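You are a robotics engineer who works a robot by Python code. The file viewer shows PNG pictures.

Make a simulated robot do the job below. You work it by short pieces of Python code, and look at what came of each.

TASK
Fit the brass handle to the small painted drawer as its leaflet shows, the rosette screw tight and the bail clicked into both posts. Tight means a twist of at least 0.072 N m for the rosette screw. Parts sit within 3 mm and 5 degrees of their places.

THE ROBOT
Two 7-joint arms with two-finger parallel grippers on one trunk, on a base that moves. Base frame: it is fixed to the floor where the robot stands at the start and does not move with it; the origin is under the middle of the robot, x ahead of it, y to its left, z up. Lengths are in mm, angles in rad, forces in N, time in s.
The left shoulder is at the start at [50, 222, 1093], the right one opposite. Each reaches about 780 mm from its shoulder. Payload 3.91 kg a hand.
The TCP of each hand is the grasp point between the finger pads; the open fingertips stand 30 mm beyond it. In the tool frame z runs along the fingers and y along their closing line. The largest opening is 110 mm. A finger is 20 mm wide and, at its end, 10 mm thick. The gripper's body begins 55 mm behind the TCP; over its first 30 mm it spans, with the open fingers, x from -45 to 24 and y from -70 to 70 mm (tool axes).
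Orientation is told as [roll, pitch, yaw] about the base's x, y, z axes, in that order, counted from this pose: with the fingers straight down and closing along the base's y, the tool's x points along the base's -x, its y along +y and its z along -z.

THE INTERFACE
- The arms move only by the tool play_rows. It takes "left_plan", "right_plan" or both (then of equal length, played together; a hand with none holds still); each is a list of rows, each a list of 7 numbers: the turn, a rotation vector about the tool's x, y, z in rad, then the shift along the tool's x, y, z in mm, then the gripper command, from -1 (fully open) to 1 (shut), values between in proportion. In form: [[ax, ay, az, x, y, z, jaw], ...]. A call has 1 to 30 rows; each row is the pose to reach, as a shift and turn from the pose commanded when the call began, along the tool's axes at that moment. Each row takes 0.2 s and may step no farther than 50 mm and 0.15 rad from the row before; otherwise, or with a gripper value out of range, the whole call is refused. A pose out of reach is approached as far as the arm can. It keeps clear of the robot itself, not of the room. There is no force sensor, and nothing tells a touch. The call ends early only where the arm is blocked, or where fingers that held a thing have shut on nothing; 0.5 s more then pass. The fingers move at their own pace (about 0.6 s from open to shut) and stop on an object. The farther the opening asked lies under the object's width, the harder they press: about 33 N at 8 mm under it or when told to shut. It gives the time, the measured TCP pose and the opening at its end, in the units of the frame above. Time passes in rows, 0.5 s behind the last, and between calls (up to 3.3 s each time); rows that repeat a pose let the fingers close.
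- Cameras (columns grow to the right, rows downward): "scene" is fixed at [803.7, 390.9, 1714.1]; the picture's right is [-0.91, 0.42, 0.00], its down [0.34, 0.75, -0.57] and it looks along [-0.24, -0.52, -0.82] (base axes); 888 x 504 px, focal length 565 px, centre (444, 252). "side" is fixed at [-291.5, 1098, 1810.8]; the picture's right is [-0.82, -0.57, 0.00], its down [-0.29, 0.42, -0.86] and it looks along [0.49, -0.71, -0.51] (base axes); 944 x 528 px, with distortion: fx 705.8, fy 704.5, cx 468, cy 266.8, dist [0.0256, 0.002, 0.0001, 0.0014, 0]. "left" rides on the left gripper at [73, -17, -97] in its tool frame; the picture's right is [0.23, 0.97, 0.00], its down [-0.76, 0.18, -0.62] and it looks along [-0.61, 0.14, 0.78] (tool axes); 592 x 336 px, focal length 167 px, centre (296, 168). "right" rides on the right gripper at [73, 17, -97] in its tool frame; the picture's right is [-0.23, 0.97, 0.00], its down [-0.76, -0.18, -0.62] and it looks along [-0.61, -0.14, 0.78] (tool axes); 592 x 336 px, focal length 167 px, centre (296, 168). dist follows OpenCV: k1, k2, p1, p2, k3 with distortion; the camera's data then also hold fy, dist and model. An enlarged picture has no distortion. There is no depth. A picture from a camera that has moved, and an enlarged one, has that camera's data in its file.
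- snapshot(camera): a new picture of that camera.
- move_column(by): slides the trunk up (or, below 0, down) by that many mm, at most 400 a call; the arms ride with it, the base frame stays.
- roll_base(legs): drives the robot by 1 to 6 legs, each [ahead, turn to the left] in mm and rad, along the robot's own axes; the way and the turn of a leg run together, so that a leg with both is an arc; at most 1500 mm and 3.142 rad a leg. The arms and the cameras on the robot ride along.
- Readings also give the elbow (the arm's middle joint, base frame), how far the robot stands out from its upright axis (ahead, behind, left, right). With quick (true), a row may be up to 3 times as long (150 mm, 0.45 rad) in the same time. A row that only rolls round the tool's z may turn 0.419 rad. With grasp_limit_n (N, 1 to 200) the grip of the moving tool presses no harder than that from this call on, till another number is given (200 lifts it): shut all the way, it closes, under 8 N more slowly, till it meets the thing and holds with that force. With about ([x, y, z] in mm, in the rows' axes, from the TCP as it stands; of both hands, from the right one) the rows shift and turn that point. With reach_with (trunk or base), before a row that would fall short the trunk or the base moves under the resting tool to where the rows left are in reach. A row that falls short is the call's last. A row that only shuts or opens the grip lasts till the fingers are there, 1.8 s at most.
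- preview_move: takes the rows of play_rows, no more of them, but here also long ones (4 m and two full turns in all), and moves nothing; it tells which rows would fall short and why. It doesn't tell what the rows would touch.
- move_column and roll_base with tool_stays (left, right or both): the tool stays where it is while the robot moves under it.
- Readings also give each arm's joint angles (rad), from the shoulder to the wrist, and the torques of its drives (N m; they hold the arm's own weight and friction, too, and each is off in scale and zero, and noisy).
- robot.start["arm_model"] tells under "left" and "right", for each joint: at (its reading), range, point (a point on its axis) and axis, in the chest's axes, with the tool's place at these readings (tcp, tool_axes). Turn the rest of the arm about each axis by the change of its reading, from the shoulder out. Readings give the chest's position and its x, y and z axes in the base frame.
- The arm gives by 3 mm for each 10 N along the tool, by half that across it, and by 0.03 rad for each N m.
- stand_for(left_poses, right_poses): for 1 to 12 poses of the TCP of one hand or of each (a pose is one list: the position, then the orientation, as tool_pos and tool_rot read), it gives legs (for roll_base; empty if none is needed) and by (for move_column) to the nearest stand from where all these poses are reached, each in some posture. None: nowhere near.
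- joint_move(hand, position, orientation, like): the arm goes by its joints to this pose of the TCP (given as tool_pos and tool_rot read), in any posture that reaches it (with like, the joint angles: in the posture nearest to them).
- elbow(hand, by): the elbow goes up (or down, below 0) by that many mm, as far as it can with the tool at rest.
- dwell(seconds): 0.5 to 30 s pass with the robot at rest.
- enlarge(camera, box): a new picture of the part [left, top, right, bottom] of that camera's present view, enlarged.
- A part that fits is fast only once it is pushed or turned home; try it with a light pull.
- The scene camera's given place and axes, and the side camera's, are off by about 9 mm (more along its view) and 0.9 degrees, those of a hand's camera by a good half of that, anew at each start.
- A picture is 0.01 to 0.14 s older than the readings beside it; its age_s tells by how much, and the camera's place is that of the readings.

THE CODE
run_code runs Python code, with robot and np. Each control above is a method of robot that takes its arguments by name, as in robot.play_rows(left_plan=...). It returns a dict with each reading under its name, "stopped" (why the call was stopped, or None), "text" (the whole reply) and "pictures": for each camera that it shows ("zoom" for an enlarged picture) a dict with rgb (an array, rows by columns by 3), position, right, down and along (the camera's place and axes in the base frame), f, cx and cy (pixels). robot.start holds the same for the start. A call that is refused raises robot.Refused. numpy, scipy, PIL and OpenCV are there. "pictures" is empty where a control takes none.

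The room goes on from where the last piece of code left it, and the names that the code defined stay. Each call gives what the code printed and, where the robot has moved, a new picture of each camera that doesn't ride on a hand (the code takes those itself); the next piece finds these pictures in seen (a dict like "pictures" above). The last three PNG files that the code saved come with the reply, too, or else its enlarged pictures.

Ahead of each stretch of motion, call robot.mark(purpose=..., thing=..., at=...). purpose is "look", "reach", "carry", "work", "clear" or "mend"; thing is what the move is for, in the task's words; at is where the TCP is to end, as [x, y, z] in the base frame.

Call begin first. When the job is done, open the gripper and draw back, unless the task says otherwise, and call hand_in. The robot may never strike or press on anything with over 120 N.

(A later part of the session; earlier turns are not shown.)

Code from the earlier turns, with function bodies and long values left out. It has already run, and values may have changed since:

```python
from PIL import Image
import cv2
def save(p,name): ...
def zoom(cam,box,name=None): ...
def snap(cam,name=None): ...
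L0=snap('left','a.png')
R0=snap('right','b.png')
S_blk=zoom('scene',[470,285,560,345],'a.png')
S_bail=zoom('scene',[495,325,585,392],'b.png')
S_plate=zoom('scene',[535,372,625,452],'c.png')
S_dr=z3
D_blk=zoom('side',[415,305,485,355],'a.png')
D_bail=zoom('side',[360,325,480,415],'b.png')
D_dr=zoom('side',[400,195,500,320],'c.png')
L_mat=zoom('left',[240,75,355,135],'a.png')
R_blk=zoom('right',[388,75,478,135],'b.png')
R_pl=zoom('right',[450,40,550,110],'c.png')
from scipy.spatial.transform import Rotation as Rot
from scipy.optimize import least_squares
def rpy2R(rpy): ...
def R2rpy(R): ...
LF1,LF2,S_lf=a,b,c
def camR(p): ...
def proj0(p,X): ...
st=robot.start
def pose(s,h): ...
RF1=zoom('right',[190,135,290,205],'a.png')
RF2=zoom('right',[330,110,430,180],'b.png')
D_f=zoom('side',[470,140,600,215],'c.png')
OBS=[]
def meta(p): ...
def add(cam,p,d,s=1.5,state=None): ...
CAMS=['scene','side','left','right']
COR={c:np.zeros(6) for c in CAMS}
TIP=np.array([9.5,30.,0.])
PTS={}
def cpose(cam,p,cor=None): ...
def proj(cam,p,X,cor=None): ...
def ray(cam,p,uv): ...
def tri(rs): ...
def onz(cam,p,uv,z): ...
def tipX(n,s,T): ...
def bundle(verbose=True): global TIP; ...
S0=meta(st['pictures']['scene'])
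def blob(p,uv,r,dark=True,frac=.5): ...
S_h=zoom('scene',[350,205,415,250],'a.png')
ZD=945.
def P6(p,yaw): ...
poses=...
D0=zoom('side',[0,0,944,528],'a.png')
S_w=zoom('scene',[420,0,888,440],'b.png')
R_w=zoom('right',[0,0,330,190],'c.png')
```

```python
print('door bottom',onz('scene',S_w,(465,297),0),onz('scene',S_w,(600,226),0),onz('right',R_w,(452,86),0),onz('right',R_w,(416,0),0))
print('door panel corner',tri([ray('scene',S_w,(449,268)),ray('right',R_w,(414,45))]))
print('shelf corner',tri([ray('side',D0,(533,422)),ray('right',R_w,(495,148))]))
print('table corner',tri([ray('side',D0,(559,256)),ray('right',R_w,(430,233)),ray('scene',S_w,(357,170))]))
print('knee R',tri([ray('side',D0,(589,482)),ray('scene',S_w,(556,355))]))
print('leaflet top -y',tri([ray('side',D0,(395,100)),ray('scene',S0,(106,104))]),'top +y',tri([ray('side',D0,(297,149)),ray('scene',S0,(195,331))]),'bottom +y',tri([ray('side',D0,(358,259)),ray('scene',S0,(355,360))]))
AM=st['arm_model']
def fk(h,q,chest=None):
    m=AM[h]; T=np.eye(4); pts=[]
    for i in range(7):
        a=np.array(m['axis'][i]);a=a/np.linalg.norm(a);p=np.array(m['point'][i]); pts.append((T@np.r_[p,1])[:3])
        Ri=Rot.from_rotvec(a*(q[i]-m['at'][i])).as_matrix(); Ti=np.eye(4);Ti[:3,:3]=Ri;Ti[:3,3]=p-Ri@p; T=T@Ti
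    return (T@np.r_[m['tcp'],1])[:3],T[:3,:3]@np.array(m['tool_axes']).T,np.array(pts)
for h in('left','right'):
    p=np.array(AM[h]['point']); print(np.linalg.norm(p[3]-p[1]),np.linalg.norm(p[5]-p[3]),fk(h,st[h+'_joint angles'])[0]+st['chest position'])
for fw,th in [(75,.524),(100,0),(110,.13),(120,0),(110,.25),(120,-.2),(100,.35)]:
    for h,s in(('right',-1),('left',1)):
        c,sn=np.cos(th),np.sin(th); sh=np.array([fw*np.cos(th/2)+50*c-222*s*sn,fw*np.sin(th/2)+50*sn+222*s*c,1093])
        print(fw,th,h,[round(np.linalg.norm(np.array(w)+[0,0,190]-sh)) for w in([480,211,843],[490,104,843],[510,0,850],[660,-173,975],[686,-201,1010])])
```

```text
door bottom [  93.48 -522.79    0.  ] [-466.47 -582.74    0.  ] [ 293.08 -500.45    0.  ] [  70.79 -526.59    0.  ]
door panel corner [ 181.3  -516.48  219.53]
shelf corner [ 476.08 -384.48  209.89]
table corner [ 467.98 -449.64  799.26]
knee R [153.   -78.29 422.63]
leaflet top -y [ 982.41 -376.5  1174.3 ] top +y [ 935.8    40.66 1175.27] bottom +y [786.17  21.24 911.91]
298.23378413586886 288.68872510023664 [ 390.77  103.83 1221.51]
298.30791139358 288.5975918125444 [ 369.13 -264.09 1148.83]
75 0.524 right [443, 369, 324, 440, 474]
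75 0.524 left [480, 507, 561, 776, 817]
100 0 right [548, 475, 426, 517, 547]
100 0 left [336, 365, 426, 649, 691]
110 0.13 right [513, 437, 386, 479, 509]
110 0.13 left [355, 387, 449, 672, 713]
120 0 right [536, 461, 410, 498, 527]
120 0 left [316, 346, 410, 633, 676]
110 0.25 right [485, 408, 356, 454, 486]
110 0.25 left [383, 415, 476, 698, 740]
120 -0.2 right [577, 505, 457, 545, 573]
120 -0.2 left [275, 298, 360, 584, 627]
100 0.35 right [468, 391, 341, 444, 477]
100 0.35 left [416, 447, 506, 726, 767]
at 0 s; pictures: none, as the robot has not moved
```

```python
def segd(a,b,c,d):
    t=np.linspace(0,1,200)[:,None]; A=a+(b-a)*t; B=c+(d-c)*t[::5]
    return np.linalg.norm(A[:,None]-B[None],axis=2).min()
pl=np.array(AM['left']['point'])
links=[(pl[1],pl[3],60),(pl[3],pl[5],50),(pl[5],np.array([390,104,190.]),50),(np.array([390,40,190.]),np.array([390,40,100.]),15),(np.array([390,168,190.]),np.array([390,168,100.]),15),(np.array([390,104,260.]),np.array([310,87,235.]),25),(np.array([0,0,100.]),np.array([50,0,380.]),100)]
Cs=cpose('side',D0)[0]
for fw in(60,80,100,120,140):
  for th in(.3,.4,.5,.6,.7,.8):
    Rz=Rot.from_euler('z',th).as_matrix(); o=np.array([fw*np.sin(th)/th,fw*(1-np.cos(th))/th,1093])
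    out=[round(min(segd(Cs,np.array(X,float),o+Rz@a,o+Rz@b)-r for a,b,r in links)) for X in([660,-173,960],[505,10,830],[490,104,820],[480,211,815])]
    sh=o+Rz@[50,-222,0]
    print(fw,th,out,sh.round(),(o+Rz@[390,104,128]).round(),[round(np.linalg.norm(np.array(w)+[0,0,190]-sh)) for w in([480,211,843],[470,20,850],[660,-173,975])])
```

```text
60 0.3 [-45, 10, 56, 109] [ 172. -188. 1093.] [ 401.  224. 1221.] [508, 367, 493]
60 0.4 [-36, 3, 47, 100] [ 191. -173. 1093.] [ 377.  260. 1221.] [485, 344, 475]
60 0.5 [-27, 9, 50, 101] [ 208. -156. 1093.] [ 350.  293. 1221.] [461, 320, 458]
60 0.6 [-24, 32, 65, 112] [ 223. -138. 1093.] [ 320.  324. 1221.] [437, 298, 444]
60 0.7 [-34, 13, 42, 95] [ 236. -117. 1093.] [ 287.  351. 1221.] [413, 276, 433]
60 0.8 [-48, -14, 28, 84] [ 248.  -96. 1093.] [ 251.  375. 1221.] [390, 256, 425]
80 0.3 [-38, 6, 52, 106] [ 192. -185. 1093.] [ 421.  227. 1221.] [494, 350, 473]
80 0.4 [-46, -2, 42, 94] [ 210. -169. 1093.] [ 397.  263. 1221.] [470, 326, 455]
80 0.5 [-41, -4, 39, 91] [ 227. -151. 1093.] [ 369.  298. 1221.] [446, 302, 439]
80 0.6 [-34, 14, 50, 99] [ 242. -132. 1093.] [ 338.  329. 1221.] [422, 279, 426]
80 0.7 [-27, 30, 46, 92] [ 255. -111. 1093.] [ 305.  358. 1221.] [397, 257, 416]
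80 0.8 [-30, 4, 21, 75] [ 266.  -88. 1093.] [ 269.  383. 1221.] [373, 237, 410]
100 0.3 [-22, 2, 49, 104] [ 212. -182. 1093.] [ 440.  229. 1221.] [480, 332, 454]
100 0.4 [-32, -6, 39, 91] [ 230. -165. 1093.] [ 416.  267. 1221.] [456, 308, 436]
100 0.5 [-41, -12, 31, 83] [ 246. -146. 1093.] [ 388.  303. 1221.] [431, 284, 421]
100 0.6 [-48, -2, 37, 87] [ 261. -126. 1093.] [ 357.  335. 1221.] [406, 261, 408]
100 0.7 [-41, 22, 55, 92] [ 273. -104. 1093.] [ 323.  364. 1221.] [382, 238, 399]
100 0.8 [-34, 23, 24, 70] [ 284.  -81. 1093.] [ 287.  390. 1221.] [357, 218, 394]
120 0.3 [-6, -2, 46, 101] [ 232. -179. 1093.] [ 460.  232. 1221.] [467, 315, 434]
120 0.4 [-16, -10, 36, 88] [ 249. -161. 1093.] [ 436.  271. 1221.] [442, 290, 417]
120 0.5 [-26, -17, 27, 77] [ 265. -141. 1093.] [ 407.  308. 1221.] [417, 266, 402]
120 0.6 [-36, -17, 25, 76] [ 280. -120. 1093.] [ 376.  341. 1221.] [392, 242, 391]
120 0.7 [-44, 7, 40, 87] [ 292.  -97. 1093.] [ 342.  371. 1221.] [366, 220, 383]
120 0.8 [-45, 23, 35, 68] [ 302.  -73. 1093.] [ 305.  398. 1221.] [341, 200, 379]
140 0.3 [7, -6, 42, 99] [ 251. -176. 1093.] [ 480.  235. 1221.] [454, 299, 415]
140 0.4 [0, -14, 33, 86] [ 269. -157. 1093.] [ 455.  275. 1221.] [429, 273, 398]
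140 0.5 [-11, -21, 23, 73] [ 285. -137. 1093.] [ 427.  313. 1221.] [403, 248, 384]
140 0.6 [-21, -27, 16, 67] [ 298. -114. 1093.] [ 395.  347. 1221.] [377, 224, 373]
140 0.7 [-30, -11, 25, 74] [ 310.  -91. 1093.] [ 360.  378. 1221.] [351, 201, 367]
140 0.8 [-38, 9, 49, 71] [ 320.  -66. 1093.] [ 323.  405. 1221.] [325, 181, 364]
at 0 s; pictures: none, as the robot has not moved
```

```python
robot.mark(purpose='reach',thing='backplate of the brass handle',at=[584,-71,1149])
st=robot.roll_base(legs=[[145,0.4]]); print(st['text'])
R1=snap('right','a.png'); L1=snap('left','b.png')
def mount(p,s,h):
    P,R=pose(s,h); return R.T@(p['position']-P), (R.T@camR(p))
for p,s,h in((R0,robot.start,'right'),(R1,st,'right'),(L0,robot.start,'left'),(L1,st,'left')):
    t,M=mount(p,s,h); print(t,np.degrees(Rot.from_matrix(M).as_rotvec()))
```

```text
time_s: 6.0
left_tool_pos: [454.9, 268.1, 1222.4]
left_tool_rot: [-0.003, -0.001, 0.386]
left_opening: 110.2
left_joint angles: [2.29, 0.417, -1.518, 1.358, 2.19, -2.011, 1.105]
left_joint torques: [10.83, -0.3, 4.33, -2.14, -0.02, 0.04, 0.02]
left_elbow: [250.7, 424.3, 1279.4]
right_tool_pos: [574.5, -81.6, 1148.1]
right_tool_rot: [0.0, 0.0, 0.383]
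right_opening: 109.9
right_joint angles: [-0.3, 2.363, 0.716, 1.758, -0.78, 1.658, -2.508]
right_joint torques: [6.84, 5.03, 4.22, -3.41, 0.01, 0.01, 0.0]
right_elbow: [412.3, -317.5, 1297.9]
trunk travel left (down, up): [-335.0, 147.0]
robot x, y, heading: [134.9, 23.8, 0.385]
stands out: [436.0, 293.0, 388.0, 497.0]
chest position: [133.4, 26.6, 1093.3]
chest axes: [[0.9275, 0.3738, 0.0], [-0.3738, 0.9275, 0.0], [0.0, 0.0, 1.0]]
stopped in leg 1: the robot was blocked (the scanner: something stands in the base's way); the commanded pose is now the measured one
[ 73.76  20.35 -98.47] [-27.6  -34.62  98.9 ]
[ 73.02  19.72 -99.3 ] [-27.42 -34.59  98.84]
[ 73.65 -17.38 -98.97] [-32.43 -25.76  73.78]
[ 71.27 -18.68 -98.42] [-32.56 -25.64  73.8 ]
at 6 s; pictures: scene, side, a.png, b.png
```

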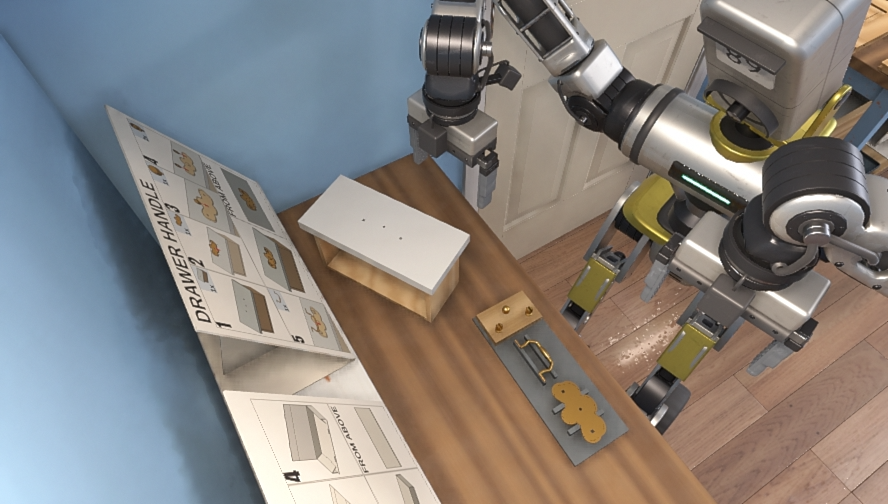

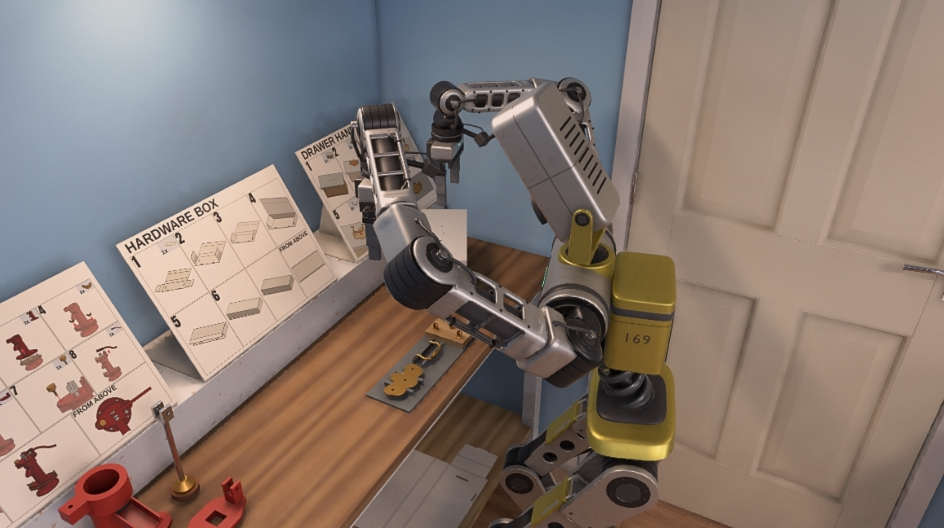

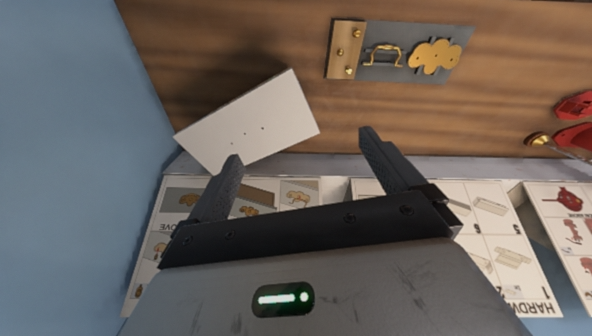

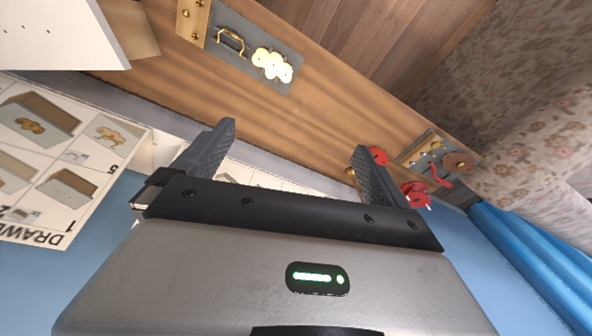

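```python
PTS['G1']=np.array([685.9,-201.35,945]);PTS['G0']=np.array([659.27,-173.33,945]);PTS['G2']=np.array([642.53,-138.64,945])
add('scene',S_h,dict(G1=(232.7,170.6),G0=(459.86,243.96),G2=(647.23,373.55)),1)
SZ={'scene':(888,504),'side':(944,528),'left':(592,336),'right':(592,336)}
def zat(cam,X,k=6,name=None):
    full=robot.snapshot(camera=cam)['pictures'][cam]
    u,v=proj(cam,full,X)[0]; W,H=SZ[cam]; w,h=W/k,H/k
    if cam=='side':
        x,y=(u-full['cx'])/full['f'],(v-full['cy'])/full['f']; q=1+.0256*(x*x+y*y); u=full['cx']+full['f']*x*q; v=full['cy']+704.5*y*q
    l=min(max(u-w/2,0),W-w); t=min(max(v-h/2,0),H-h)
    return zoom(cam,[int(round(l)),int(round(t)),int(round(l+w)),int(round(t+h))],name)
def sheet(ims,name,cols=2):
    ims=[np.asarray(i['rgb'] if isinstance(i,dict) else i).astype(np.uint8) for i in ims]
    h=max(i.shape[0] for i in ims);w=max(i.shape[1] for i in ims);rows=-(-len(ims)//cols)
    S=np.zeros((rows*h,cols*w,3),np.uint8)
    for k,i in enumerate(ims): S[(k//cols)*h:(k//cols)*h+i.shape[0],(k%cols)*w:(k%cols)*w+i.shape[1]]=i
    Image.fromarray(S).save(name)
def marks(p,uvs,col=(255,0,0),im=None,sz=7):
    im=np.ascontiguousarray(np.asarray(p['rgb']).astype(np.uint8)).copy() if im is None else im
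    for u,v in np.atleast_2d(uvs): cv2.drawMarker(im,(int(round(u)),int(round(v))),col,cv2.MARKER_CROSS,sz,1)
    return im
ims=[];tmp=[]
for cam in('right','left'):
    for g in('G','H'):
        p=zat(cam,PTS[g+'0']); d={}
        for n in '102':
            uv=proj(cam,p,PTS[g+n])[0]
            c,a=blob(p,uv,20); c,a=blob(p,c,18); d[g+n]=c; print(cam,g+n,uv,c,round(a))
        ims.append(marks(p,list(d.values()))); tmp.append((cam,p,d))
sheet(ims,'a.png')
R1b=zoom('right',[318,12,430,88],'b.png'); D1=zat('side',PTS['G0'],6,'c.png'); print(proj('side',D1,[PTS['G'+n] for n in '102']))
```

```text
right G1 [217.38 225.7 ] [215.88 230.47] 123
right G0 [296.66 167.38] [294.82 172.06] 106
right G2 [402.97 135.55] [401.05 140.06] 145
right H1 [182.51 181.74] [176.61 185.97] 196
right H0 [293.94 167.16] [287.45 171.71] 153
right H2 [385.98 192.25] [379.09 196.76] 202
left G1 [ 31.48 178.  ] [ 30.71 186.84] 271
left G0 [140.56 152.56] [139.04 160.93] 213
left G2 [290.19 180.2 ] [288.15 187.99] 267
left H1 [207.62 130.05] [204.14 132.64] 144
left H0 [294.64 165.76] [291.05 168.27] 104
left H2 [366.16 226.74] [362.64 229.17] 120
[[462.75 221.21]
 [473.64 263.25]
 [456.73 306.49]]
at 6 s; pictures: a.png, b.png, c.png
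```

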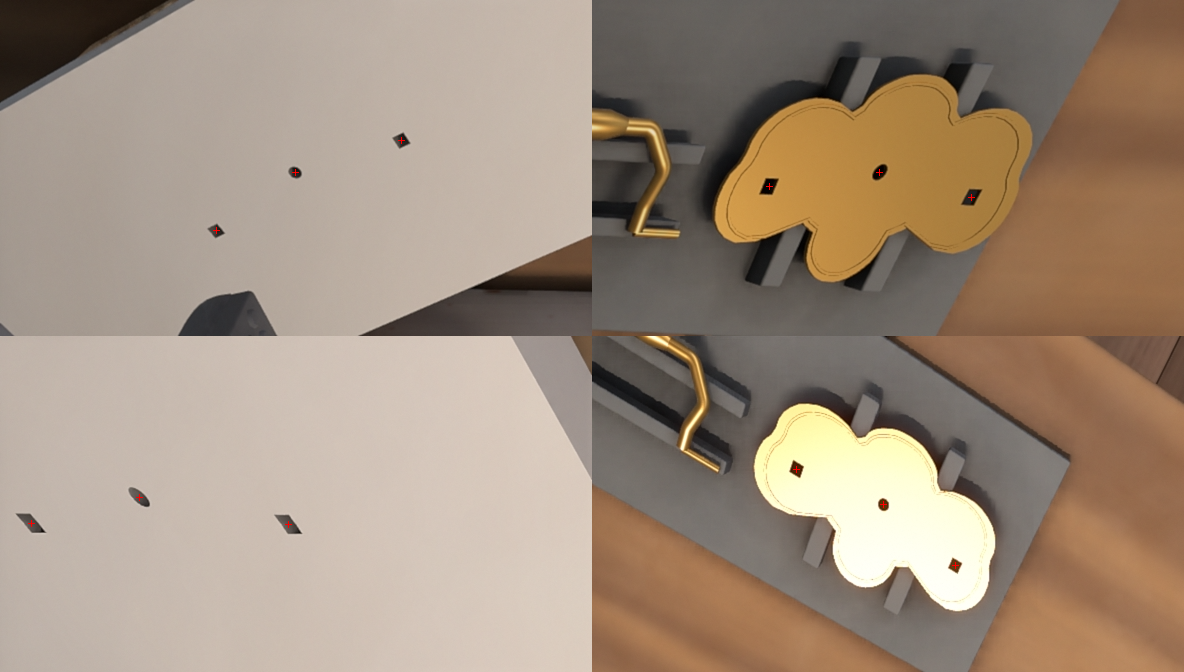

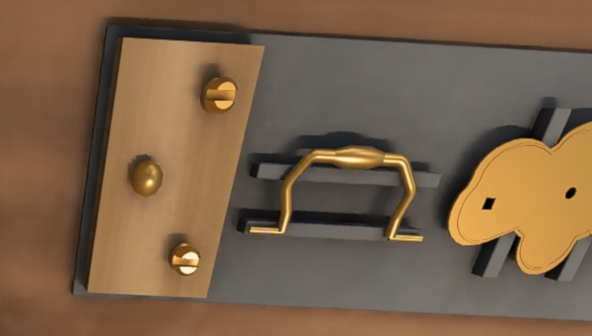

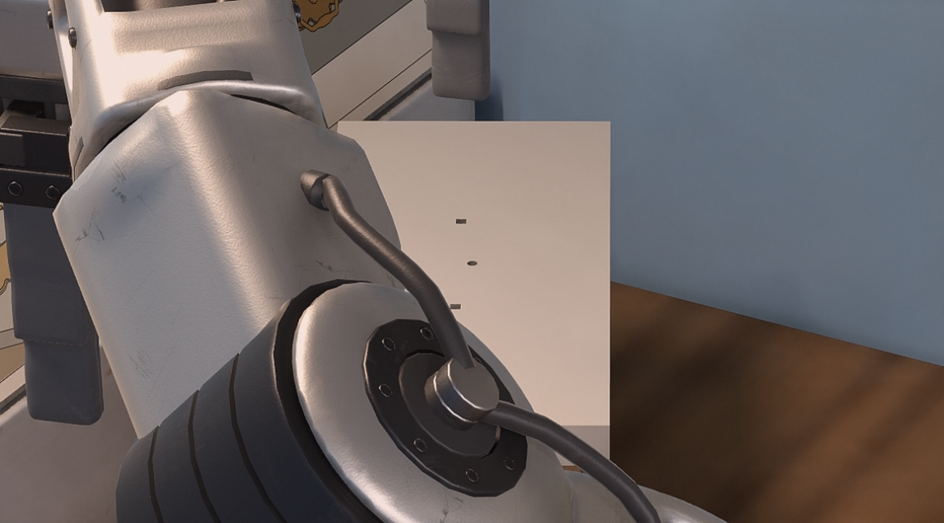

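```python
STS=[robot.start,st]
for o in OBS:
    if o['cam'] in('left','right') and o['st'] is None: o['st']=robot.start
    if o['st'] is not None: o['st']=STS[0]
for cam,p,d in tmp: add(cam,p,d,.5,st)
add('right',R1b,dict(bA=(122.5,38),bB=(265,45.5),bC=(207,297.5),bD=(88.5,293),m3=(107,24),m4=(73,295),pin1=(250,229),pin2=(423,238.5)),1.2,st)
add('side',D1,dict(G1=blob(D1,(461,221),10)[0],G0=blob(D1,(472,263),10)[0],G2=(455.3,306.3)),.6)
add('side',D1,dict(dC=(610.5,121.5),dB=(610,425.5),dD=(338,121)),1.5)
MT={}
for h,p in(('left',L0),('right',R0)):
    C,Rc=cpose(h,p); P,R=pose(STS[0],h); MT[h]=(R.T@(C-P),R.T@Rc)
TP={}  # refined tool poses
def key(s,h): return (round(s['time_s'],2),h)
def tp(s,h='right'): return TP.get(key(s,h),pose(s,h))
def rv(v): return Rot.from_rotvec(v).as_matrix()
from scipy.sparse import lil_matrix
def bundle2(verbose=True,show=None):
    global TIP
    names=sorted({o['n'] for o in OBS if not o['n'].startswith('T:')})
    names=[n for n in names if sum(o['n']==n for o in OBS)>=2]
    for n in names:
        if n not in PTS: PTS[n]=tri([ray(o['cam'],o['p'],o['uv']) for o in OBS if o['n']==n])
    ob=[o for o in OBS if o['n'] in names or o['n'].startswith('T:')]
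    ks={}
    for o in ob:
        if o['cam'] in('left','right'): ks[key(o['st'],o['cam'])]=pose(o['st'],o['cam'])
        if o['n'].startswith('T:'): h=o['n'].split(':')[1]; ks[key(o['st'],h)]=pose(o['st'],h)
    kl=list(ks); n0=27+6*len(kl); M0=dict(MT)
    fixed={c:next(o['p'] for o in ob if o['cam']==c) for c in('scene','side')}
    x0=np.concatenate([COR['scene'],COR['side'],np.zeros(12),TIP,np.zeros(6*len(kl)),np.ravel([PTS[n] for n in names])])
    def unpack(x):
        F={c:cpose(c,fixed[c],x[6*i:6*i+6]) for i,c in enumerate(('scene','side'))}
        M={h:(M0[h][0]+x[15+6*i:18+6*i],M0[h][1]@rv(x[12+6*i:15+6*i])) for i,h in enumerate(('left','right'))}
        T={k:(ks[k][0]+x[30+6*i:33+6*i],rv(x[27+6*i:30+6*i])@ks[k][1]) for i,k in enumerate(kl)}
        return F,M,T
    idx={n:i for i,n in enumerate(names)}
    def f(x):
        F,M,T=unpack(x); res=[]
        CC={k:(P+R@M[k[1]][0],R@M[k[1]][1]) for k,(P,R) in T.items()}
        for o in ob:
            C,Rc=F[o['cam']] if o['cam'] in F else CC[key(o['st'],o['cam'])]
            if o['n'].startswith('T:'):
                _,h,k=o['n'].split(':'); a,b=map(int,k.split(',')); P,R=T[key(o['st'],h)]
                X=P+R@np.array([a*x[24],b*(o['st'][h+'_opening']/2+x[26]),x[25]])
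            else: X=x[n0+3*idx[o['n']]:][:3]
            c=(X-C)@Rc; p=o['p']; res.append((np.array([p['cx']+p['f']*c[0]/c[2],p['cy']+p['f']*c[1]/c[2]])-o['uv'])/o['s'])
        res.append(x[:12]/([.011]*3+[6,6,10]+[.011]*3+[6,6,10]))
        for h,y in(('left',-17),('right',17)): res.append((M[h][0]-[73,y,-97])/4)
        res.append((x[24:27]-[9.7,30,0])/[.5,.3,.3])
        res.append(x[27:n0]/np.tile([.0015]*3+[.7]*3,len(kl)))
        for grp in(('G0','G1','G2','dA','dB','dC','dD'),('H0','H1','H2'),('m1','m2','m3','m4'),('bA','bB','bC','bD')):
            z=np.array([x[n0+3*idx[n]+2] for n in grp if n in idx]); res.append((z-z.mean())/.2)
        return np.concatenate(res)
    sol=least_squares(f,x0,loss='soft_l1',f_scale=2,x_scale='jac',max_nfev=25); x=sol.x
    F,M,T=unpack(x); MT.update(M); TP.update(T); TIP=x[24:27]; COR['scene']=x[:6]; COR['side']=x[6:12]
    for n,i in idx.items(): PTS[n]=x[n0+3*i:][:3]
    cors={'left':{},'right':{}}
    for o in ob:
        if o['cam'] in cors:
            k=key(o['st'],o['cam']); P,R=T[k]; C,Rc=P+R@M[k[1]][0],R@M[k[1]][1]; Rg=camR(o['p'])
            cors[o['cam']][k]=np.r_[Rot.from_matrix(Rg.T@Rc).as_rotvec(),Rg.T@(C-o['p']['position'])]
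    for h in cors: COR[h]=np.mean(list(cors[h].values()),0)
    if verbose:
        sd=np.sqrt(np.diag(np.linalg.inv(sol.jac.T@sol.jac)))
        print('mount',M['left'][0],M['right'][0],sd[21:24],'tip',TIP)
        for i,k in enumerate(kl):
            if k in cors[k[1]]: d=cors[k[1]][k]-COR[k[1]]; print(k,'vs reading',x[27+6*i:30+6*i]*1000,x[30+6*i:33+6*i],'vs pic',d[:3]*1000,d[3:])
        for n,i in idx.items():
            if show is None or n[0] in show: print(n,PTS[n],sd[n0+3*i:][:3])
        r=f(x); print('rms',np.sqrt(np.mean(r[:2*len(ob)]**2)))
        for k,o in enumerate(ob):
            if np.abs(r[2*k:2*k+2]).max()>2: print('  res',o['cam'],o['n'],r[2*k:2*k+2]*o['s'])
bundle2()
```

```text
mount [  74.75  -18.22 -103.81] [  81.37   17.59 -100.79] [0.67 0.44 0.76] tip [ 9.64 30.06  0.21]
(0.0, 'left') vs reading [-0.86  0.67  0.33] [-0.01 -0.41 -0.19] vs pic [0.61 0.82 0.09] [-1.03  0.6   0.62]
(0.0, 'right') vs reading [-0.17 -1.27 -0.64] [ 0.    0.16 -0.03] vs pic [-0.28 -0.91 -0.46] [-0.15  0.36  0.24]
(6.0, 'right') vs reading [-0.19  1.24  0.55] [-0.3   0.05  0.54] vs pic [0.28 0.91 0.46] [ 0.15 -0.36 -0.24]
(6.0, 'left') vs reading [ 1.08 -0.3   0.01] [ 0.34  0.19 -0.38] vs pic [-0.61 -0.82 -0.09] [ 1.03 -0.6  -0.62]
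G0 [ 659.34 -172.7   945.69] [1.04 0.77 1.13]
G1 [ 685.97 -200.61  945.72] [1.12 0.85 1.16]
G2 [ 642.57 -138.08  945.69] [0.99 0.7  1.11]
H0 [480.32 211.54 815.88] [1.1  0.78 1.41]
H1 [490.36 174.23 815.94] [1.08 0.73 1.4 ]
H2 [482.24 250.1  815.85] [1.13 0.85 1.43]
bA [458.   -22.52 817.89] [0.99 0.65 1.34]
bB [451.04  39.89 817.94] [1.   0.65 1.34]
bC [550.7   50.66 817.97] [1.09 0.69 1.35]
bD [557.52 -11.71 817.95] [1.1  0.68 1.34]
dA [636.02 -23.69 945.66] [1.15 0.9  1.15]
dB [533.51 -95.1  945.68] [0.97 0.86 1.14]
dC [ 687.53 -317.39  945.67] [1.36 1.38 1.15]
dD [ 789.48 -246.27  945.67] [1.48 1.29 1.15]
fA [633.36 -42.92 795.47] [1.38 1.18 1.93]
fB [ 550.2  -100.19  797.37] [1.31 1.23 1.96]
m1 [421.87 270.09 801.1 ] [1.21 0.95 1.48]
m2 [530.91 282.28 801.12] [1.34 1.07 1.48]
m3 [453.46 -28.3  801.11] [1.04 0.69 1.47]
m4 [562.66 -16.25 801.08] [1.18 0.77 1.48]
pin1 [518.26  60.69 819.62] [1.07 0.71 1.45]
pin2 [508.89 147.73 820.19] [1.09 0.78 1.46]
uA [635.94 -24.36 926.76] [1.17 1.03 1.55]
uB [533.94 -93.63 929.5 ] [1.15 1.29 2.1 ]
rms 0.4784370440593476
at 6 s; pictures: none, as the robot has not moved
```

```python
def frame(a,b,c):
    # origin at the middle of the two square holes; x = "up" (crown), y along the holes, z up
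    y=b-a; y[2]=0; y/=np.linalg.norm(y); x=np.cross(y,[0,0,1.]); return (a+b)/2,np.stack([x,y,[0,0,1.]],1)
OH,RH=frame(PTS['H1'],PTS['H2'],PTS['H0']); OG,RG=frame(PTS['G1'],PTS['G2'],PTS['G0'])
yawH=np.arctan2(RH[1,0],RH[0,0]); yawG=np.arctan2(RG[1,0],RG[0,0]); print(np.degrees([yawH,yawG]),RH.T@(PTS['H0']-OH),RG.T@(PTS['G0']-OG),np.linalg.norm(PTS['H1']-PTS['H2']),np.linalg.norm(PTS['G1']-PTS['G2']))
def ortho(cam,p,O,R,hw=65,hh=42,s=7,grid=10,pf=None):
    # picture: right = -y of frame, up = +x of frame (seen from above)
    vv,uu=np.mgrid[0:int(2*hh*s),0:int(2*hw*s)]
    X=O+np.stack([(hh-vv/s).ravel(),(hw-uu/s).ravel(),np.zeros(uu.size)],1)@R.T
    uv=(proj(cam,p,X) if pf is None else pf(X)).astype(np.float32).reshape(*uu.shape,2)
    im=cv2.remap(np.asarray(p['rgb']).astype(np.uint8),uv[...,0],uv[...,1],cv2.INTER_CUBIC)
    if grid:
        o=im.copy()
        for a in np.arange(-(hw//grid)*grid,hw,grid): cv2.line(o,(int((hw+a)*s),0),(int((hw+a)*s),9999),(0,255,255) if a else (255,0,0),1)
        for a in np.arange(-(hh//grid)*grid,hh,grid): cv2.line(o,(0,int((hh+a)*s)),(9999,int((hh+a)*s)),(0,255,255) if a else (255,0,0),1)
        im=cv2.addWeighted(im,.65,o,.35,0)
    return im
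sheet([ortho('scene',S_plate,OH,RH)],'a.png',1)
D_pl=zat('side',PTS['H0']+[0,20,0],12,'b.png')
c=np.asarray(D_pl['rgb']).astype(np.uint8)
print(proj('side',D_pl,[PTS['H2'],PTS['H2']-[0,0,1]]))
```

```text
[ 6.11 34.77] [-6.01  0.01 -0.02] [-5.97  0.06 -0.02] 76.31085266346379 76.10882664631738
[[399.09 315.37]
 [399.38 319.66]]
at 6 s; pictures: a.png, b.png
```

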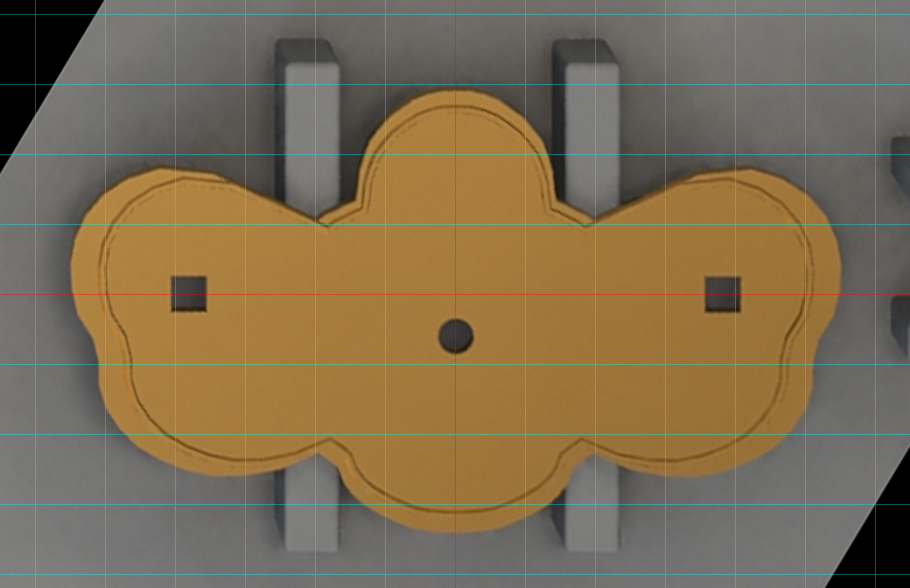

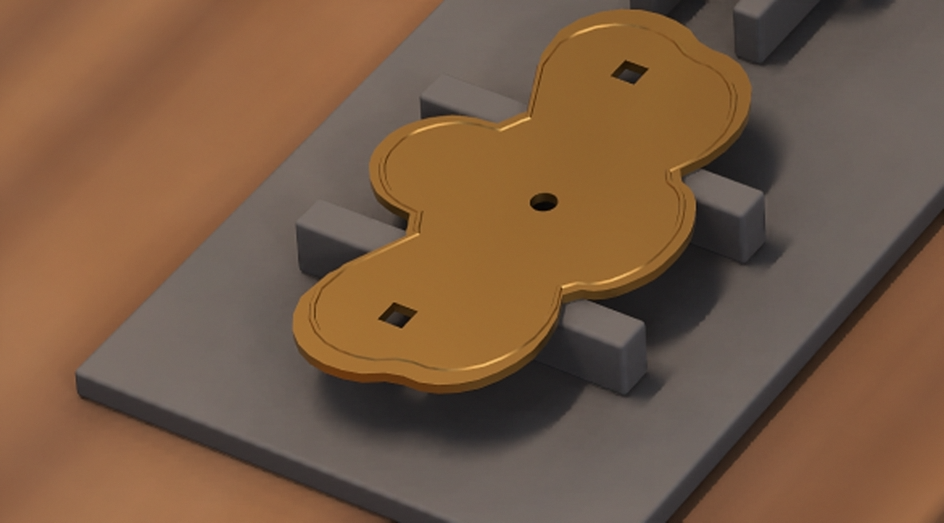

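```python
from scipy.interpolate import CubicSpline
CP,CR=[np.array(a) for a in tp(st)]   # tracked commanded pose
JAW=-1.; LOG=[]
def Ry(yaw): return rpy2R([0,0,yaw])
def jaw(o): return float(np.clip(1-2*o/110,-1,1))
def bez(pts,t):
    pts=[np.array(p,float) for p in pts]
    while len(pts)>1: pts=[(1-t)*a+t*b for a,b in zip(pts,pts[1:])]
    return pts[0]
def sm(x): x=np.clip(x,0,1); return x*x*(3-2*x)
def trap(t,a=.25):
    v=1/(1-a); return np.where(t<a,v*t*t/(2*a),np.where(t>1-a,1-v*(1-t)**2/(2*a),v*(t-a/2)))
def plan(P,R=None,ctrl=(),opening=None,step=40,rspan=(0,1),jspan=(0,1),n=None,turn=None,rmax=.14):
    R=CR if R is None else R
    tt=np.linspace(0,1,400); C=np.array([bez([CP,*ctrl,P],t) for t in tt]); L=np.r_[0,np.cumsum(np.linalg.norm(np.diff(C,axis=0),axis=1))]+tt*1e-9
    tz=0. if turn is None else turn     # extra turn about the vertical, for turns over pi
    w=Rot.from_matrix(R@(rv([0,0,tz])@CR).T).as_rotvec(); j1=JAW if opening is None else jaw(opening)
    for N in range(n or 1,200):
        s=trap(np.arange(1,N+1)/N); Ps=np.stack([np.interp(s*L[-1],L,C[:,i]) for i in range(3)],1)
        u=np.clip((s-rspan[0])/(rspan[1]-rspan[0]),0,1); Rs=[rv(w*a)@rv([0,0,tz*a])@CR for a in u]
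        dp=np.linalg.norm(np.diff(np.vstack([CP,Ps]),axis=0),axis=1).max(); dr=max(Rot.from_matrix(a.T@b).magnitude() for a,b in zip([CR]+Rs,Rs))
        if dp<=step and dr<=rmax: break
    js=JAW+(j1-JAW)*np.clip((s-jspan[0])/(jspan[1]-jspan[0]),0,1)
    return list(zip(Ps,Rs,js))
def rows(pl): return [[*map(float,Rot.from_matrix(CR.T@R).as_rotvec()),*map(float,CR.T@(P-CP)),float(j)] for P,R,j in pl]
def play(pl,quiet=False,**kw):
    global CP,CR,JAW,st
    while pl:
        part,pl=pl[:30],pl[30:]
        st=robot.play_rows(right_plan=rows(part),**kw); CP,CR,JAW=np.array(part[-1][0]),part[-1][1],part[-1][2]
        if st['stopped']: print('STOPPED',st['stopped'],st['text']); CP,CR=pose(st,'right'); break
    P,R=pose(st,'right'); LOG.append((CP.copy(),CR.copy(),{k:v for k,v in st.items() if k!='pictures'}))
    if not quiet: print('t',st['time_s'],'pos',P,'yaw %.1f'%np.degrees(st['right_tool_rot'][2]),'err',P-CP,Rot.from_matrix(R@CR.T).as_rotvec()*1000,'open',st['right_opening'],'\n  q',st['right_joint angles'],'tau',st['right_joint torques'],'elbow',st['right_elbow'],'chest',st['chest position'])
    return st
Gp=OH+RH@[-2.5,0,0]; Gp[2]=842.
pl=plan(Gp+[0,0,28],Ry(yawH-np.pi/2),ctrl=[[545,20,1050],[510,100,920],Gp+[0,-10,70]],opening=80)
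print(len(pl),np.array([p for p,_,_ in pl]).round())
print(robot.preview_move(right_plan=rows(pl))['text'])
```

```text
18 [[ 574.  -79. 1146.]
 [ 571.  -72. 1139.]
 [ 568.  -60. 1127.]
 [ 563.  -44. 1110.]
 [ 556.  -24. 1088.]
 [ 550.   -4. 1066.]
 [ 543.   16. 1044.]
 [ 536.   37. 1022.]
 [ 529.   58. 1001.]
 [ 521.   80.  980.]
 [ 514.  103.  960.]
 [ 507.  126.  942.]
 [ 499.  150.  924.]
 [ 492.  174.  907.]
 [ 487.  193.  894.]
 [ 485.  206.  882.]
 [ 484.  211.  873.]
 [ 484.  212.  870.]]
right hand would fall short: row 11, 12, 13, 14, 15, 16, 17, 18 (row 11: joint 1, 2 at its end (1 is at the shoulder); short by 30.0 mm and 0.14 rad; another posture of the arm reaches the last pose; with reach_with the robot looks for a place from which the rows are in reach)
at 6 s; pictures: scene, side
```

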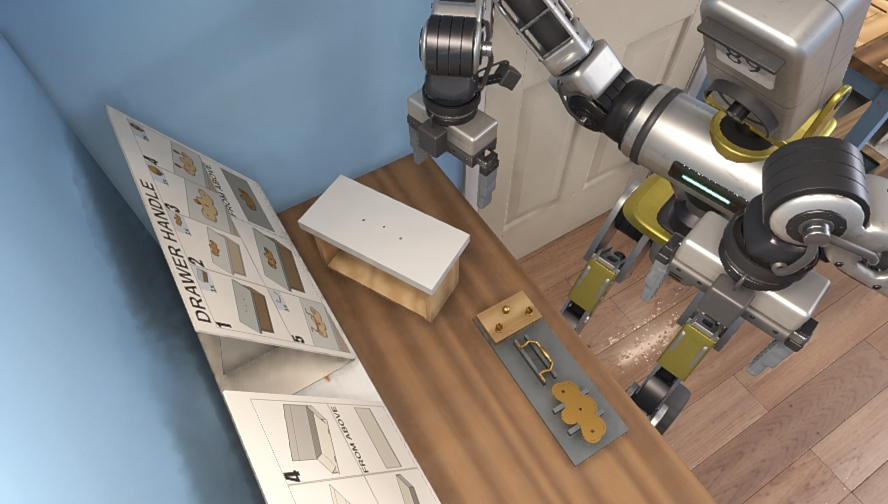

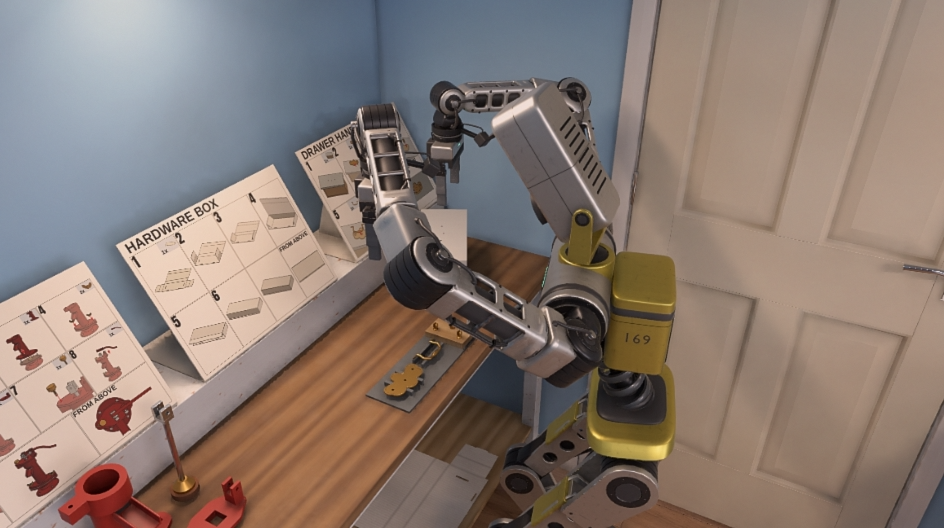

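```python
pL=np.array(AM['left']['point'])
def walld(X): return (X[1]-(-534+.115*X[0]))*.993
for a in(-20,-50,-80,-110,-140):
  for t in(.2,.3,.4,.5,.6):
    th0=.384; th=th0+t; o=np.array([133.4+a*(np.sin(th)-np.sin(th0))/t,26.6+a*(np.cos(th0)-np.cos(th))/t,1093]); Rz=rv([0,0,th])
    out=[round(min(segd(Cs,np.array(X,float),o+Rz@a_,o+Rz@b)-r for a_,b,r in links)) for X in([660,-173,960],[505,10,830],[490,104,820])]
    sh=o+Rz@[50,-222,0]; el=o+Rz@[50,-520,0]; kn=o+Rz@[208,-140,0]
    print(a,t,out,'wall',round(walld(el)-76),'elx',round(el[0]),'knee',round(410-.133*kn[1]-kn[0]),[round(np.linalg.norm(np.array(w)+[0,0,190]-sh)) for w in([480,211,843],[470,20,850],[660,-173,975])])
def ik(P,R,o,Rz,q0,h='right'):
    lo,hi=np.array(AM[h]['range']).T
    def f(q):
        p,r,_=fk(h,q); return np.r_[(o+Rz@p-P),Rot.from_matrix(Rz@r@R.T).as_rotvec()*300,(q-q0)*.3]
    s=least_squares(f,np.clip(q0,lo+.01,hi-.01),bounds=(lo,hi)); return s.x,np.abs(s.fun[:6]).max()
```

```text
-20 0.2 [-44, -7, 36] wall 17 elx 444 knee 42 [409, 254, 388]
-20 0.3 [-43, 14, 52] wall 47 elx 484 knee 39 [387, 233, 375]
-20 0.4 [-32, 39, 51] wall 80 elx 519 knee 39 [365, 211, 364]
-20 0.5 [-22, 12, 27] wall 117 elx 551 knee 41 [343, 191, 357]
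-20 0.6 [-38, -12, 22] wall 158 elx 579 knee 46 [321, 173, 353]
-50 0.2 [-30, 16, 56] wall 7 elx 418 knee 70 [434, 283, 413]
-50 0.3 [-19, 43, 69] wall 34 elx 458 knee 67 [413, 261, 398]
-50 0.4 [-30, 16, 47] wall 66 elx 495 knee 66 [392, 240, 386]
-50 0.5 [-47, -10, 37] wall 102 elx 527 knee 67 [370, 220, 376]
-50 0.6 [-32, 16, 48] wall 142 elx 556 knee 71 [348, 201, 370]
-80 0.2 [-27, 43, 80] wall -4 elx 391 knee 98 [460, 312, 439]
-80 0.3 [-45, 28, 68] wall 22 elx 432 knee 94 [439, 290, 423]
-80 0.4 [-40, 9, 57] wall 53 elx 470 knee 93 [418, 269, 409]
-80 0.5 [-23, 18, 59] wall 88 elx 503 knee 93 [397, 249, 397]
-80 0.6 [-3, 45, 76] wall 126 elx 533 knee 96 [376, 229, 388]
-110 0.2 [-30, 44, 90] wall -15 elx 365 knee 127 [486, 341, 465]
-110 0.3 [-25, 28, 78] wall 10 elx 406 knee 122 [466, 320, 448]
-110 0.4 [-11, 29, 76] wall 39 elx 445 knee 120 [445, 299, 432]
-110 0.5 [7, 48, 85] wall 73 elx 480 knee 120 [424, 278, 418]
-110 0.6 [27, 59, 105] wall 110 elx 510 knee 122 [403, 258, 408]
-140 0.2 [-4, 49, 100] wall -26 elx 338 knee 155 [513, 370, 492]
-140 0.3 [5, 46, 95] wall -2 elx 381 knee 150 [493, 349, 473]
-140 0.4 [19, 57, 99] wall 26 elx 420 knee 147 [473, 328, 456]
-140 0.5 [36, 78, 113] wall 58 elx 456 knee 146 [452, 307, 441]
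-140 0.6 [57, 81, 131] wall 94 elx 487 knee 147 [431, 287, 428]
at 6 s; pictures: none, as the robot has not moved
```

```python
lo,hi=np.array(AM['right']['range']).T
def shoulder_q(e,w,br):
    # e, w: elbow and wrist from the shoulder, chest axes
    u=e/np.linalg.norm(e); q2=np.arcsin(-u[1]); q1=np.arctan2(u[0],-u[2])
    if q1<-1.5: q1+=2*np.pi
    d=(w-e); d-=u*(d@u); d/=np.linalg.norm(d); ref=np.array([np.cos(q1),0,np.sin(q1)])
    q3=np.arctan2(np.cross(ref,d)@u,ref@d)
    if br==1: q1-=np.pi; q2=np.pi-q2; q3=(q3+2*np.pi)%(2*np.pi)-np.pi
    return np.array([q1,q2,q3])
pR=np.array(AM['right']['point']); print(shoulder_q(pR[3]-pR[1],pR[5]-pR[1],1))
def margin(X,o,Rz,br):
    sh=o+Rz@[50,-222.2,0]; w=Rz.T@(np.array(X,float)+[0,0,190]-sh); D=np.linalg.norm(w); a,b=298.3,288.6
    if D>580: return -1
    l=(a*a-b*b+D*D)/(2*D); r=np.sqrt(a*a-l*l); n=w/D; up=np.array([0,0,1.])-n*n[2]; up/=np.linalg.norm(up); out=np.cross(n,up); best=-1
    q4=np.pi-np.arccos((a*a+b*b-D*D)/(2*a*b))
    for ph in np.radians(np.arange(-60,100,4)):
        e=n*l+r*(np.cos(ph)*up+np.sin(ph)*out); q=shoulder_q(e,w,br); q6=np.arccos(-(w-e)[2]/b)
        m=min((q-lo[:3]).min(),(hi[:3]-q).min(),2.007-q6,2.513-q4,(walld(sh+Rz@e)-76)/100); best=max(best,m)
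    return round(float(best),2)
TG=([484,212,842],[480,100,845],[468,28,855],[537,35,855],[660,-173,975],[686,-201,1010])
for a,t in((0,.001),(-20,.3),(-50,.4),(-80,.6),(-120,.5),(-110,.6),(-80,.75),(-110,.75),(-140,.6),(-100,.9)):
    th0=.384; th=th0+t; Rz=rv([0,0,th])
    for dz in(0,-80,-160):
        o=np.array([133.4+a*(np.sin(th)-np.sin(th0))/t,26.6+a*(np.cos(th0)-np.cos(th))/t,1093+dz])
        out=[round(min(segd(Cs,np.array(X,float),o+Rz@a_,o+Rz@b)-r for a_,b,r in links)) for X in([660,-173,960],[505,10,830],[490,104,820])]
        print(a,t,dz,'now',[margin(X,o,Rz,1) for X in TG],'other',[margin(X,o,Rz,0) for X in TG],out)
```

```text
[-0.37  2.41  0.76]
0 0.001 0 now [-0.51, -0.22, -0.06, -0.04, 0.43, 0.44] other [0.47, 0.62, 0.38, 0.61, 0.28, 0.33] [-1, -12, 34]
0 0.001 -80 now [-0.5, -0.16, 0.05, 0.04, 0.38, 0.33] other [0.47, 0.61, 0.37, 0.6, 0.29, 0.33] [9, -50, -21]
0 0.001 -160 now [-0.51, -0.14, 0.09, 0.08, 0.25, 0.18] other [0.46, 0.64, 0.44, 0.54, 0.26, 0.35] [25, 5, -43]
-20 0.3 0 now [-0.22, 0.03, 0.19, 0.24, 0.52, 0.52] other [0.68, 0.43, 0.19, 0.42, 0.48, 0.56] [-43, 14, 52]
-20 0.3 -80 now [-0.15, 0.14, 0.18, 0.37, 0.44, 0.37] other [0.64, 0.41, 0.18, 0.41, 0.42, 0.5] [-19, -14, 28]
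-20 0.3 -160 now [-0.13, 0.19, 0.27, 0.41, 0.28, 0.23] other [0.59, 0.48, 0.27, 0.44, 0.38, 0.38] [19, -45, -2]
-50 0.4 0 now [-0.13, 0.09, 0.22, 0.33, 0.54, 0.51] other [0.67, 0.45, 0.22, 0.45, 0.57, 0.62] [-30, 16, 47]
-50 0.4 -80 now [-0.06, 0.22, 0.21, 0.44, 0.42, 0.36] other [0.64, 0.43, 0.21, 0.44, 0.49, 0.55] [-48, 6, -5]
-50 0.4 -160 now [-0.03, 0.29, 0.3, 0.47, 0.28, 0.22] other [0.56, 0.5, 0.3, 0.39, 0.45, 0.37] [0, -19, -5]
-80 0.6 0 now [0.02, 0.29, 0.18, 0.41, 0.46, 0.42] other [0.67, 0.4, 0.18, 0.41, 0.71, 0.68] [-3, 45, 76]
-80 0.6 -80 now [0.12, 0.38, 0.17, 0.4, 0.35, 0.31] other [0.59, 0.38, 0.17, 0.35, 0.6, 0.52] [-2, -1, 45]
-80 0.6 -160 now [0.16, 0.45, 0.26, 0.48, 0.23, 0.19] other [0.5, 0.41, 0.23, 0.2, 0.45, 0.34] [40, -12, 19]
-120 0.5 0 now [-0.12, 0.12, 0.34, 0.32, 0.57, 0.52] other [0.68, 0.64, 0.4, 0.64, 0.65, 0.69] [16, 58, 94]
-120 0.5 -80 now [-0.03, 0.25, 0.4, 0.46, 0.43, 0.38] other [0.62, 0.55, 0.4, 0.47, 0.6, 0.52] [16, 25, 74]
-120 0.5 -160 now [0.0, 0.3, 0.47, 0.47, 0.29, 0.22] other [0.51, 0.45, 0.36, 0.34, 0.44, 0.34] [41, 7, 41]
-110 0.6 0 now [-0.02, 0.24, 0.29, 0.53, 0.52, 0.47] other [0.67, 0.51, 0.29, 0.53, 0.72, 0.68] [27, 59, 105]
-110 0.6 -80 now [0.09, 0.4, 0.28, 0.52, 0.38, 0.34] other [0.58, 0.49, 0.28, 0.41, 0.61, 0.52] [27, 25, 70]
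-110 0.6 -160 now [0.12, 0.44, 0.36, 0.49, 0.26, 0.21] other [0.49, 0.41, 0.28, 0.23, 0.43, 0.34] [58, 18, 48]
-80 0.75 0 now [0.17, 0.28, 0.08, 0.31, 0.3, 0.29] other [0.64, 0.28, 0.08, 0.31, 0.75, 0.64] [34, 40, 87]
-80 0.75 -80 now [0.29, 0.26, 0.07, 0.31, 0.25, 0.22] other [0.55, 0.26, 0.07, 0.3, 0.59, 0.49] [38, 26, 61]
-80 0.75 -160 now [0.34, 0.33, 0.17, 0.39, 0.15, 0.13] other [0.46, 0.24, 0.02, 0.2, 0.43, 0.33] [77, 25, 54]
-110 0.75 0 now [0.14, 0.39, 0.18, 0.42, 0.38, 0.36] other [0.67, 0.39, 0.18, 0.42, 0.73, 0.65] [63, 66, 111]
-110 0.75 -80 now [0.25, 0.37, 0.17, 0.41, 0.3, 0.26] other [0.54, 0.37, 0.17, 0.31, 0.59, 0.49] [66, 55, 90]
-110 0.75 -160 now [0.3, 0.44, 0.26, 0.49, 0.19, 0.17] other [0.45, 0.3, 0.08, 0.25, 0.42, 0.31] [97, 54, 84]
-140 0.6 0 now [-0.05, 0.22, 0.4, 0.45, 0.55, 0.5] other [0.67, 0.63, 0.4, 0.6, 0.73, 0.66] [57, 81, 131]
-140 0.6 -80 now [0.05, 0.34, 0.39, 0.58, 0.41, 0.37] other [0.58, 0.54, 0.39, 0.41, 0.59, 0.52] [57, 53, 95]
-140 0.6 -160 now [0.08, 0.41, 0.47, 0.48, 0.28, 0.22] other [0.5, 0.41, 0.28, 0.28, 0.43, 0.33] [80, 47, 78]
-100 0.9 0 now [0.32, 0.25, 0.06, 0.3, 0.15, 0.18] other [0.59, 0.25, 0.06, 0.3, 0.69, 0.59] [96, 84, 121]
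-100 0.9 -80 now [0.48, 0.23, 0.05, 0.29, 0.14, 0.14] other [0.49, 0.21, 0.05, 0.29, 0.56, 0.45] [101, 84, 113]
-100 0.9 -160 now [0.5, 0.31, 0.15, 0.37, 0.08, 0.08] other [0.36, 0.14, 0.07, 0.26, 0.39, 0.27] [133, 87, 114]
at 6 s; pictures: none, as the robot has not moved
```

```python
a,t=-120,.5; th0=.384; th=th0+t; Rz=rv([0,0,th]); o=np.array([133.4+a*(np.sin(th)-np.sin(th0))/t,26.6+a*(np.cos(th0)-np.cos(th))/t,1093])
q0=np.array(st['right_joint angles'])
print('left tcp',o+Rz@[390,104,128])
for seed in([1.7,.6,-1.9,1.5,-1.2,1.2,0],[1.5,.7,-1.5,1.5,-1.5,1.5,0]):
  for dz in(28,70):
    q1,e=ik(Gp+[0,0,dz],Ry(yawH-np.pi/2),o,Rz,np.array(seed)); print('target',q1,e)
    for s in np.linspace(0,1,9):
        p,r,pts=fk('right',q0+(q1-q0)*s); print('  ',(o+Rz@p).round(),'tilt',round(np.degrees(np.arccos(-r[2,2]))),'elbow',(o+Rz@pts[3]).round(),round(walld(o+Rz@pts[3])-76))
```

```text
left tcp [ 204.59  323.78 1221.  ]
target [ 1.8   0.65 -2.01  1.62 -1.39  1.27  0.11] 0.0001165578831234928
   [ 476.   74. 1149.] tilt 0 elbow [ 446. -211. 1300.] 194
   [ 549.    8. 1136.] tilt 9 elbow [ 447. -282. 1261.] 123
   [ 592.  -37. 1086.] tilt 18 elbow [ 453. -326. 1201.] 79
   [ 605.  -36. 1016.] tilt 26 elbow [ 469. -334. 1136.] 69
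   [591.   9. 951.] tilt 32 elbow [ 491. -308. 1081.] 92
   [556.  78. 906.] tilt 34 elbow [ 516. -255. 1050.] 142
   [511. 143. 881.] tilt 29 elbow [ 534. -188. 1052.] 207
   [479. 188. 869.] tilt 18 elbow [ 538. -119. 1085.] 274
code21:9: RuntimeWarning: invalid value encountered in arccos
  p,r,pts=fk('right',q0+(q1-q0)*s); print('  ',(o+Rz@p).round(),'tilt',round(np.degrees(np.arccos(-r[2,2]))),'elbow',(o+Rz@pts[3]).round(),round(walld(o+Rz@pts[3])-76))
Traceback (most recent call last):
  File "code21", line 9, in <module>
    p,r,pts=fk('right',q0+(q1-q0)*s); print('  ',(o+Rz@p).round(),'tilt',round(np.degrees(np.arccos(-r[2,2]))),'elbow',(o+Rz@pts[3]).round(),round(walld(o+Rz@pts[3])-76))
                                                                         ~~~~~^^^^^^^^^^^^^^^^^^^^^^^^^^^^^^^^
ValueError: cannot convert float NaN to integer
at 6 s; pictures: none, as the robot has not moved
```

```python
robot.mark(purpose='reach',thing='backplate of the brass handle',at=[476,74,1149])
st=robot.roll_base(legs=[[-120,0.5]]); print(st['text'])
def chest(s): return np.array(s['chest position'],float),np.array(s['chest axes'],float).T
o,Rz=chest(st)
T1=Gp+[0,0,170]
q1,e=ik(T1,Ry(yawH-np.pi/2),o,Rz,np.array([2.0,.65,-1.8,1.6,-1.2,1.6,0])); print('target',q1,e)
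for s in np.linspace(0,1,9):
    p,r,pts=fk('right',q0+(q1-q0)*s); print('  ',(o+Rz@p).round(),'tilt',round(np.degrees(np.arccos(min(1,-r[2,2])))),'elbow',(o+Rz@pts[3]).round(),round(walld(o+Rz@pts[3])-76))
def hcam(s=None,h='right',T=None):
    P,R=tp(st if s is None else s,h) if T is None else T; return P+R@MT[h][0],R@MT[h][1]
def holes(cam,names,r=None,k=6,ims=None):
    out=[]
    for n in names:
        p=zat(cam,PTS[n],k); uv=proj(cam,p,PTS[n])[0]
        e=proj(cam,p,PTS[n]+np.array([[4.5,0,0],[0,4.5,0],[3.2,3.2,0],[3.2,-3.2,0]]))-uv; rr=int(np.abs(e).max())+6
        try:
            c,a=blob(p,uv,rr+6); c,a=blob(p,c,rr); c,a=blob(p,c,rr)
        except Exception as ex: print(cam,n,'not seen',uv); continue
        print(cam,n,'pred',uv,'d',c-uv,round(a)); out.append((cam,p,{n:c},st))
        if ims is not None: ims.append(marks(p,c))
    return out
ims=[]; tmp=holes('right',['H1','H0','H2','G1','G0','G2'],ims=ims); sheet(ims,'a.png',3); snap('right','b.png')
```

```text
time_s: 8.1
left_tool_pos: [208.8, 324.6, 1222.1]
left_tool_rot: [0.0, -0.001, 0.884]
left_opening: 110.2
left_joint angles: [2.29, 0.417, -1.518, 1.358, 2.189, -2.011, 1.105]
left_joint torques: [10.94, -0.33, 4.75, -2.59, 0.0, 0.01, -0.03]
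left_elbow: [-45.9, 366.6, 1276.9]
right_tool_pos: [479.6, 74.4, 1149.2]
right_tool_rot: [0.001, -0.001, 0.879]
right_opening: 109.9
right_joint angles: [-0.3, 2.363, 0.716, 1.756, -0.78, 1.66, -2.51]
right_joint torques: [7.63, 4.74, 4.07, -3.81, 0.04, 0.0, 0.01]
right_elbow: [450.3, -209.1, 1300.0]
trunk travel left (down, up): [-335.0, 147.0]
robot x, y, heading: [42.3, -39.9, 0.883]
stands out: [436.0, 293.0, 388.0, 497.0]
chest position: [39.8, -40.9, 1092.5]
chest axes: [[0.6371, 0.7708, 0.0], [-0.7708, 0.6371, -0.0002], [-0.0002, 0.0001, 1.0]]
target [ 2.    0.66 -1.83  1.57 -1.24  1.59  0.07] 2.1214217327797218e-05
   [ 478.   75. 1149.] tilt 0 elbow [ 448. -210. 1299.] 195
   [ 543.    5. 1149.] tilt 9 elbow [ 445. -284. 1262.] 121
   [ 581.  -42. 1114.] tilt 19 elbow [ 450. -328. 1202.] 77
   [ 596.  -42. 1062.] tilt 29 elbow [ 467. -336. 1137.] 68
   [ 588.    2. 1016.] tilt 35 elbow [ 492. -308. 1086.] 93
   [561.  69. 991.] tilt 37 elbow [ 519. -253. 1064.] 144
   [523. 136. 986.] tilt 31 elbow [ 538. -186. 1077.] 208
   [491. 185. 993.] tilt 19 elbow [ 539. -123. 1123.] 271
   [ 484.  212. 1012.] tilt 0 elbow [ 516.  -75. 1191.] 321
right H1 pred [296.57 168.22] d [-6.4   1.69] 113
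right H0 pred [295.93 170.96] d [-6.71  1.34] 82
right H2 pred [294.96 169.98] d [-6.64  0.93] 95
right G1 pred [296.1  165.88] d [-0.71  5.98] 232
right G0 pred [296.77 167.63] d [-1.23  5.82] 181
right G2 pred [294.63 165.33] d [-1.8   5.35] 218
at 8 s; pictures: scene, side, a.png, b.png
```

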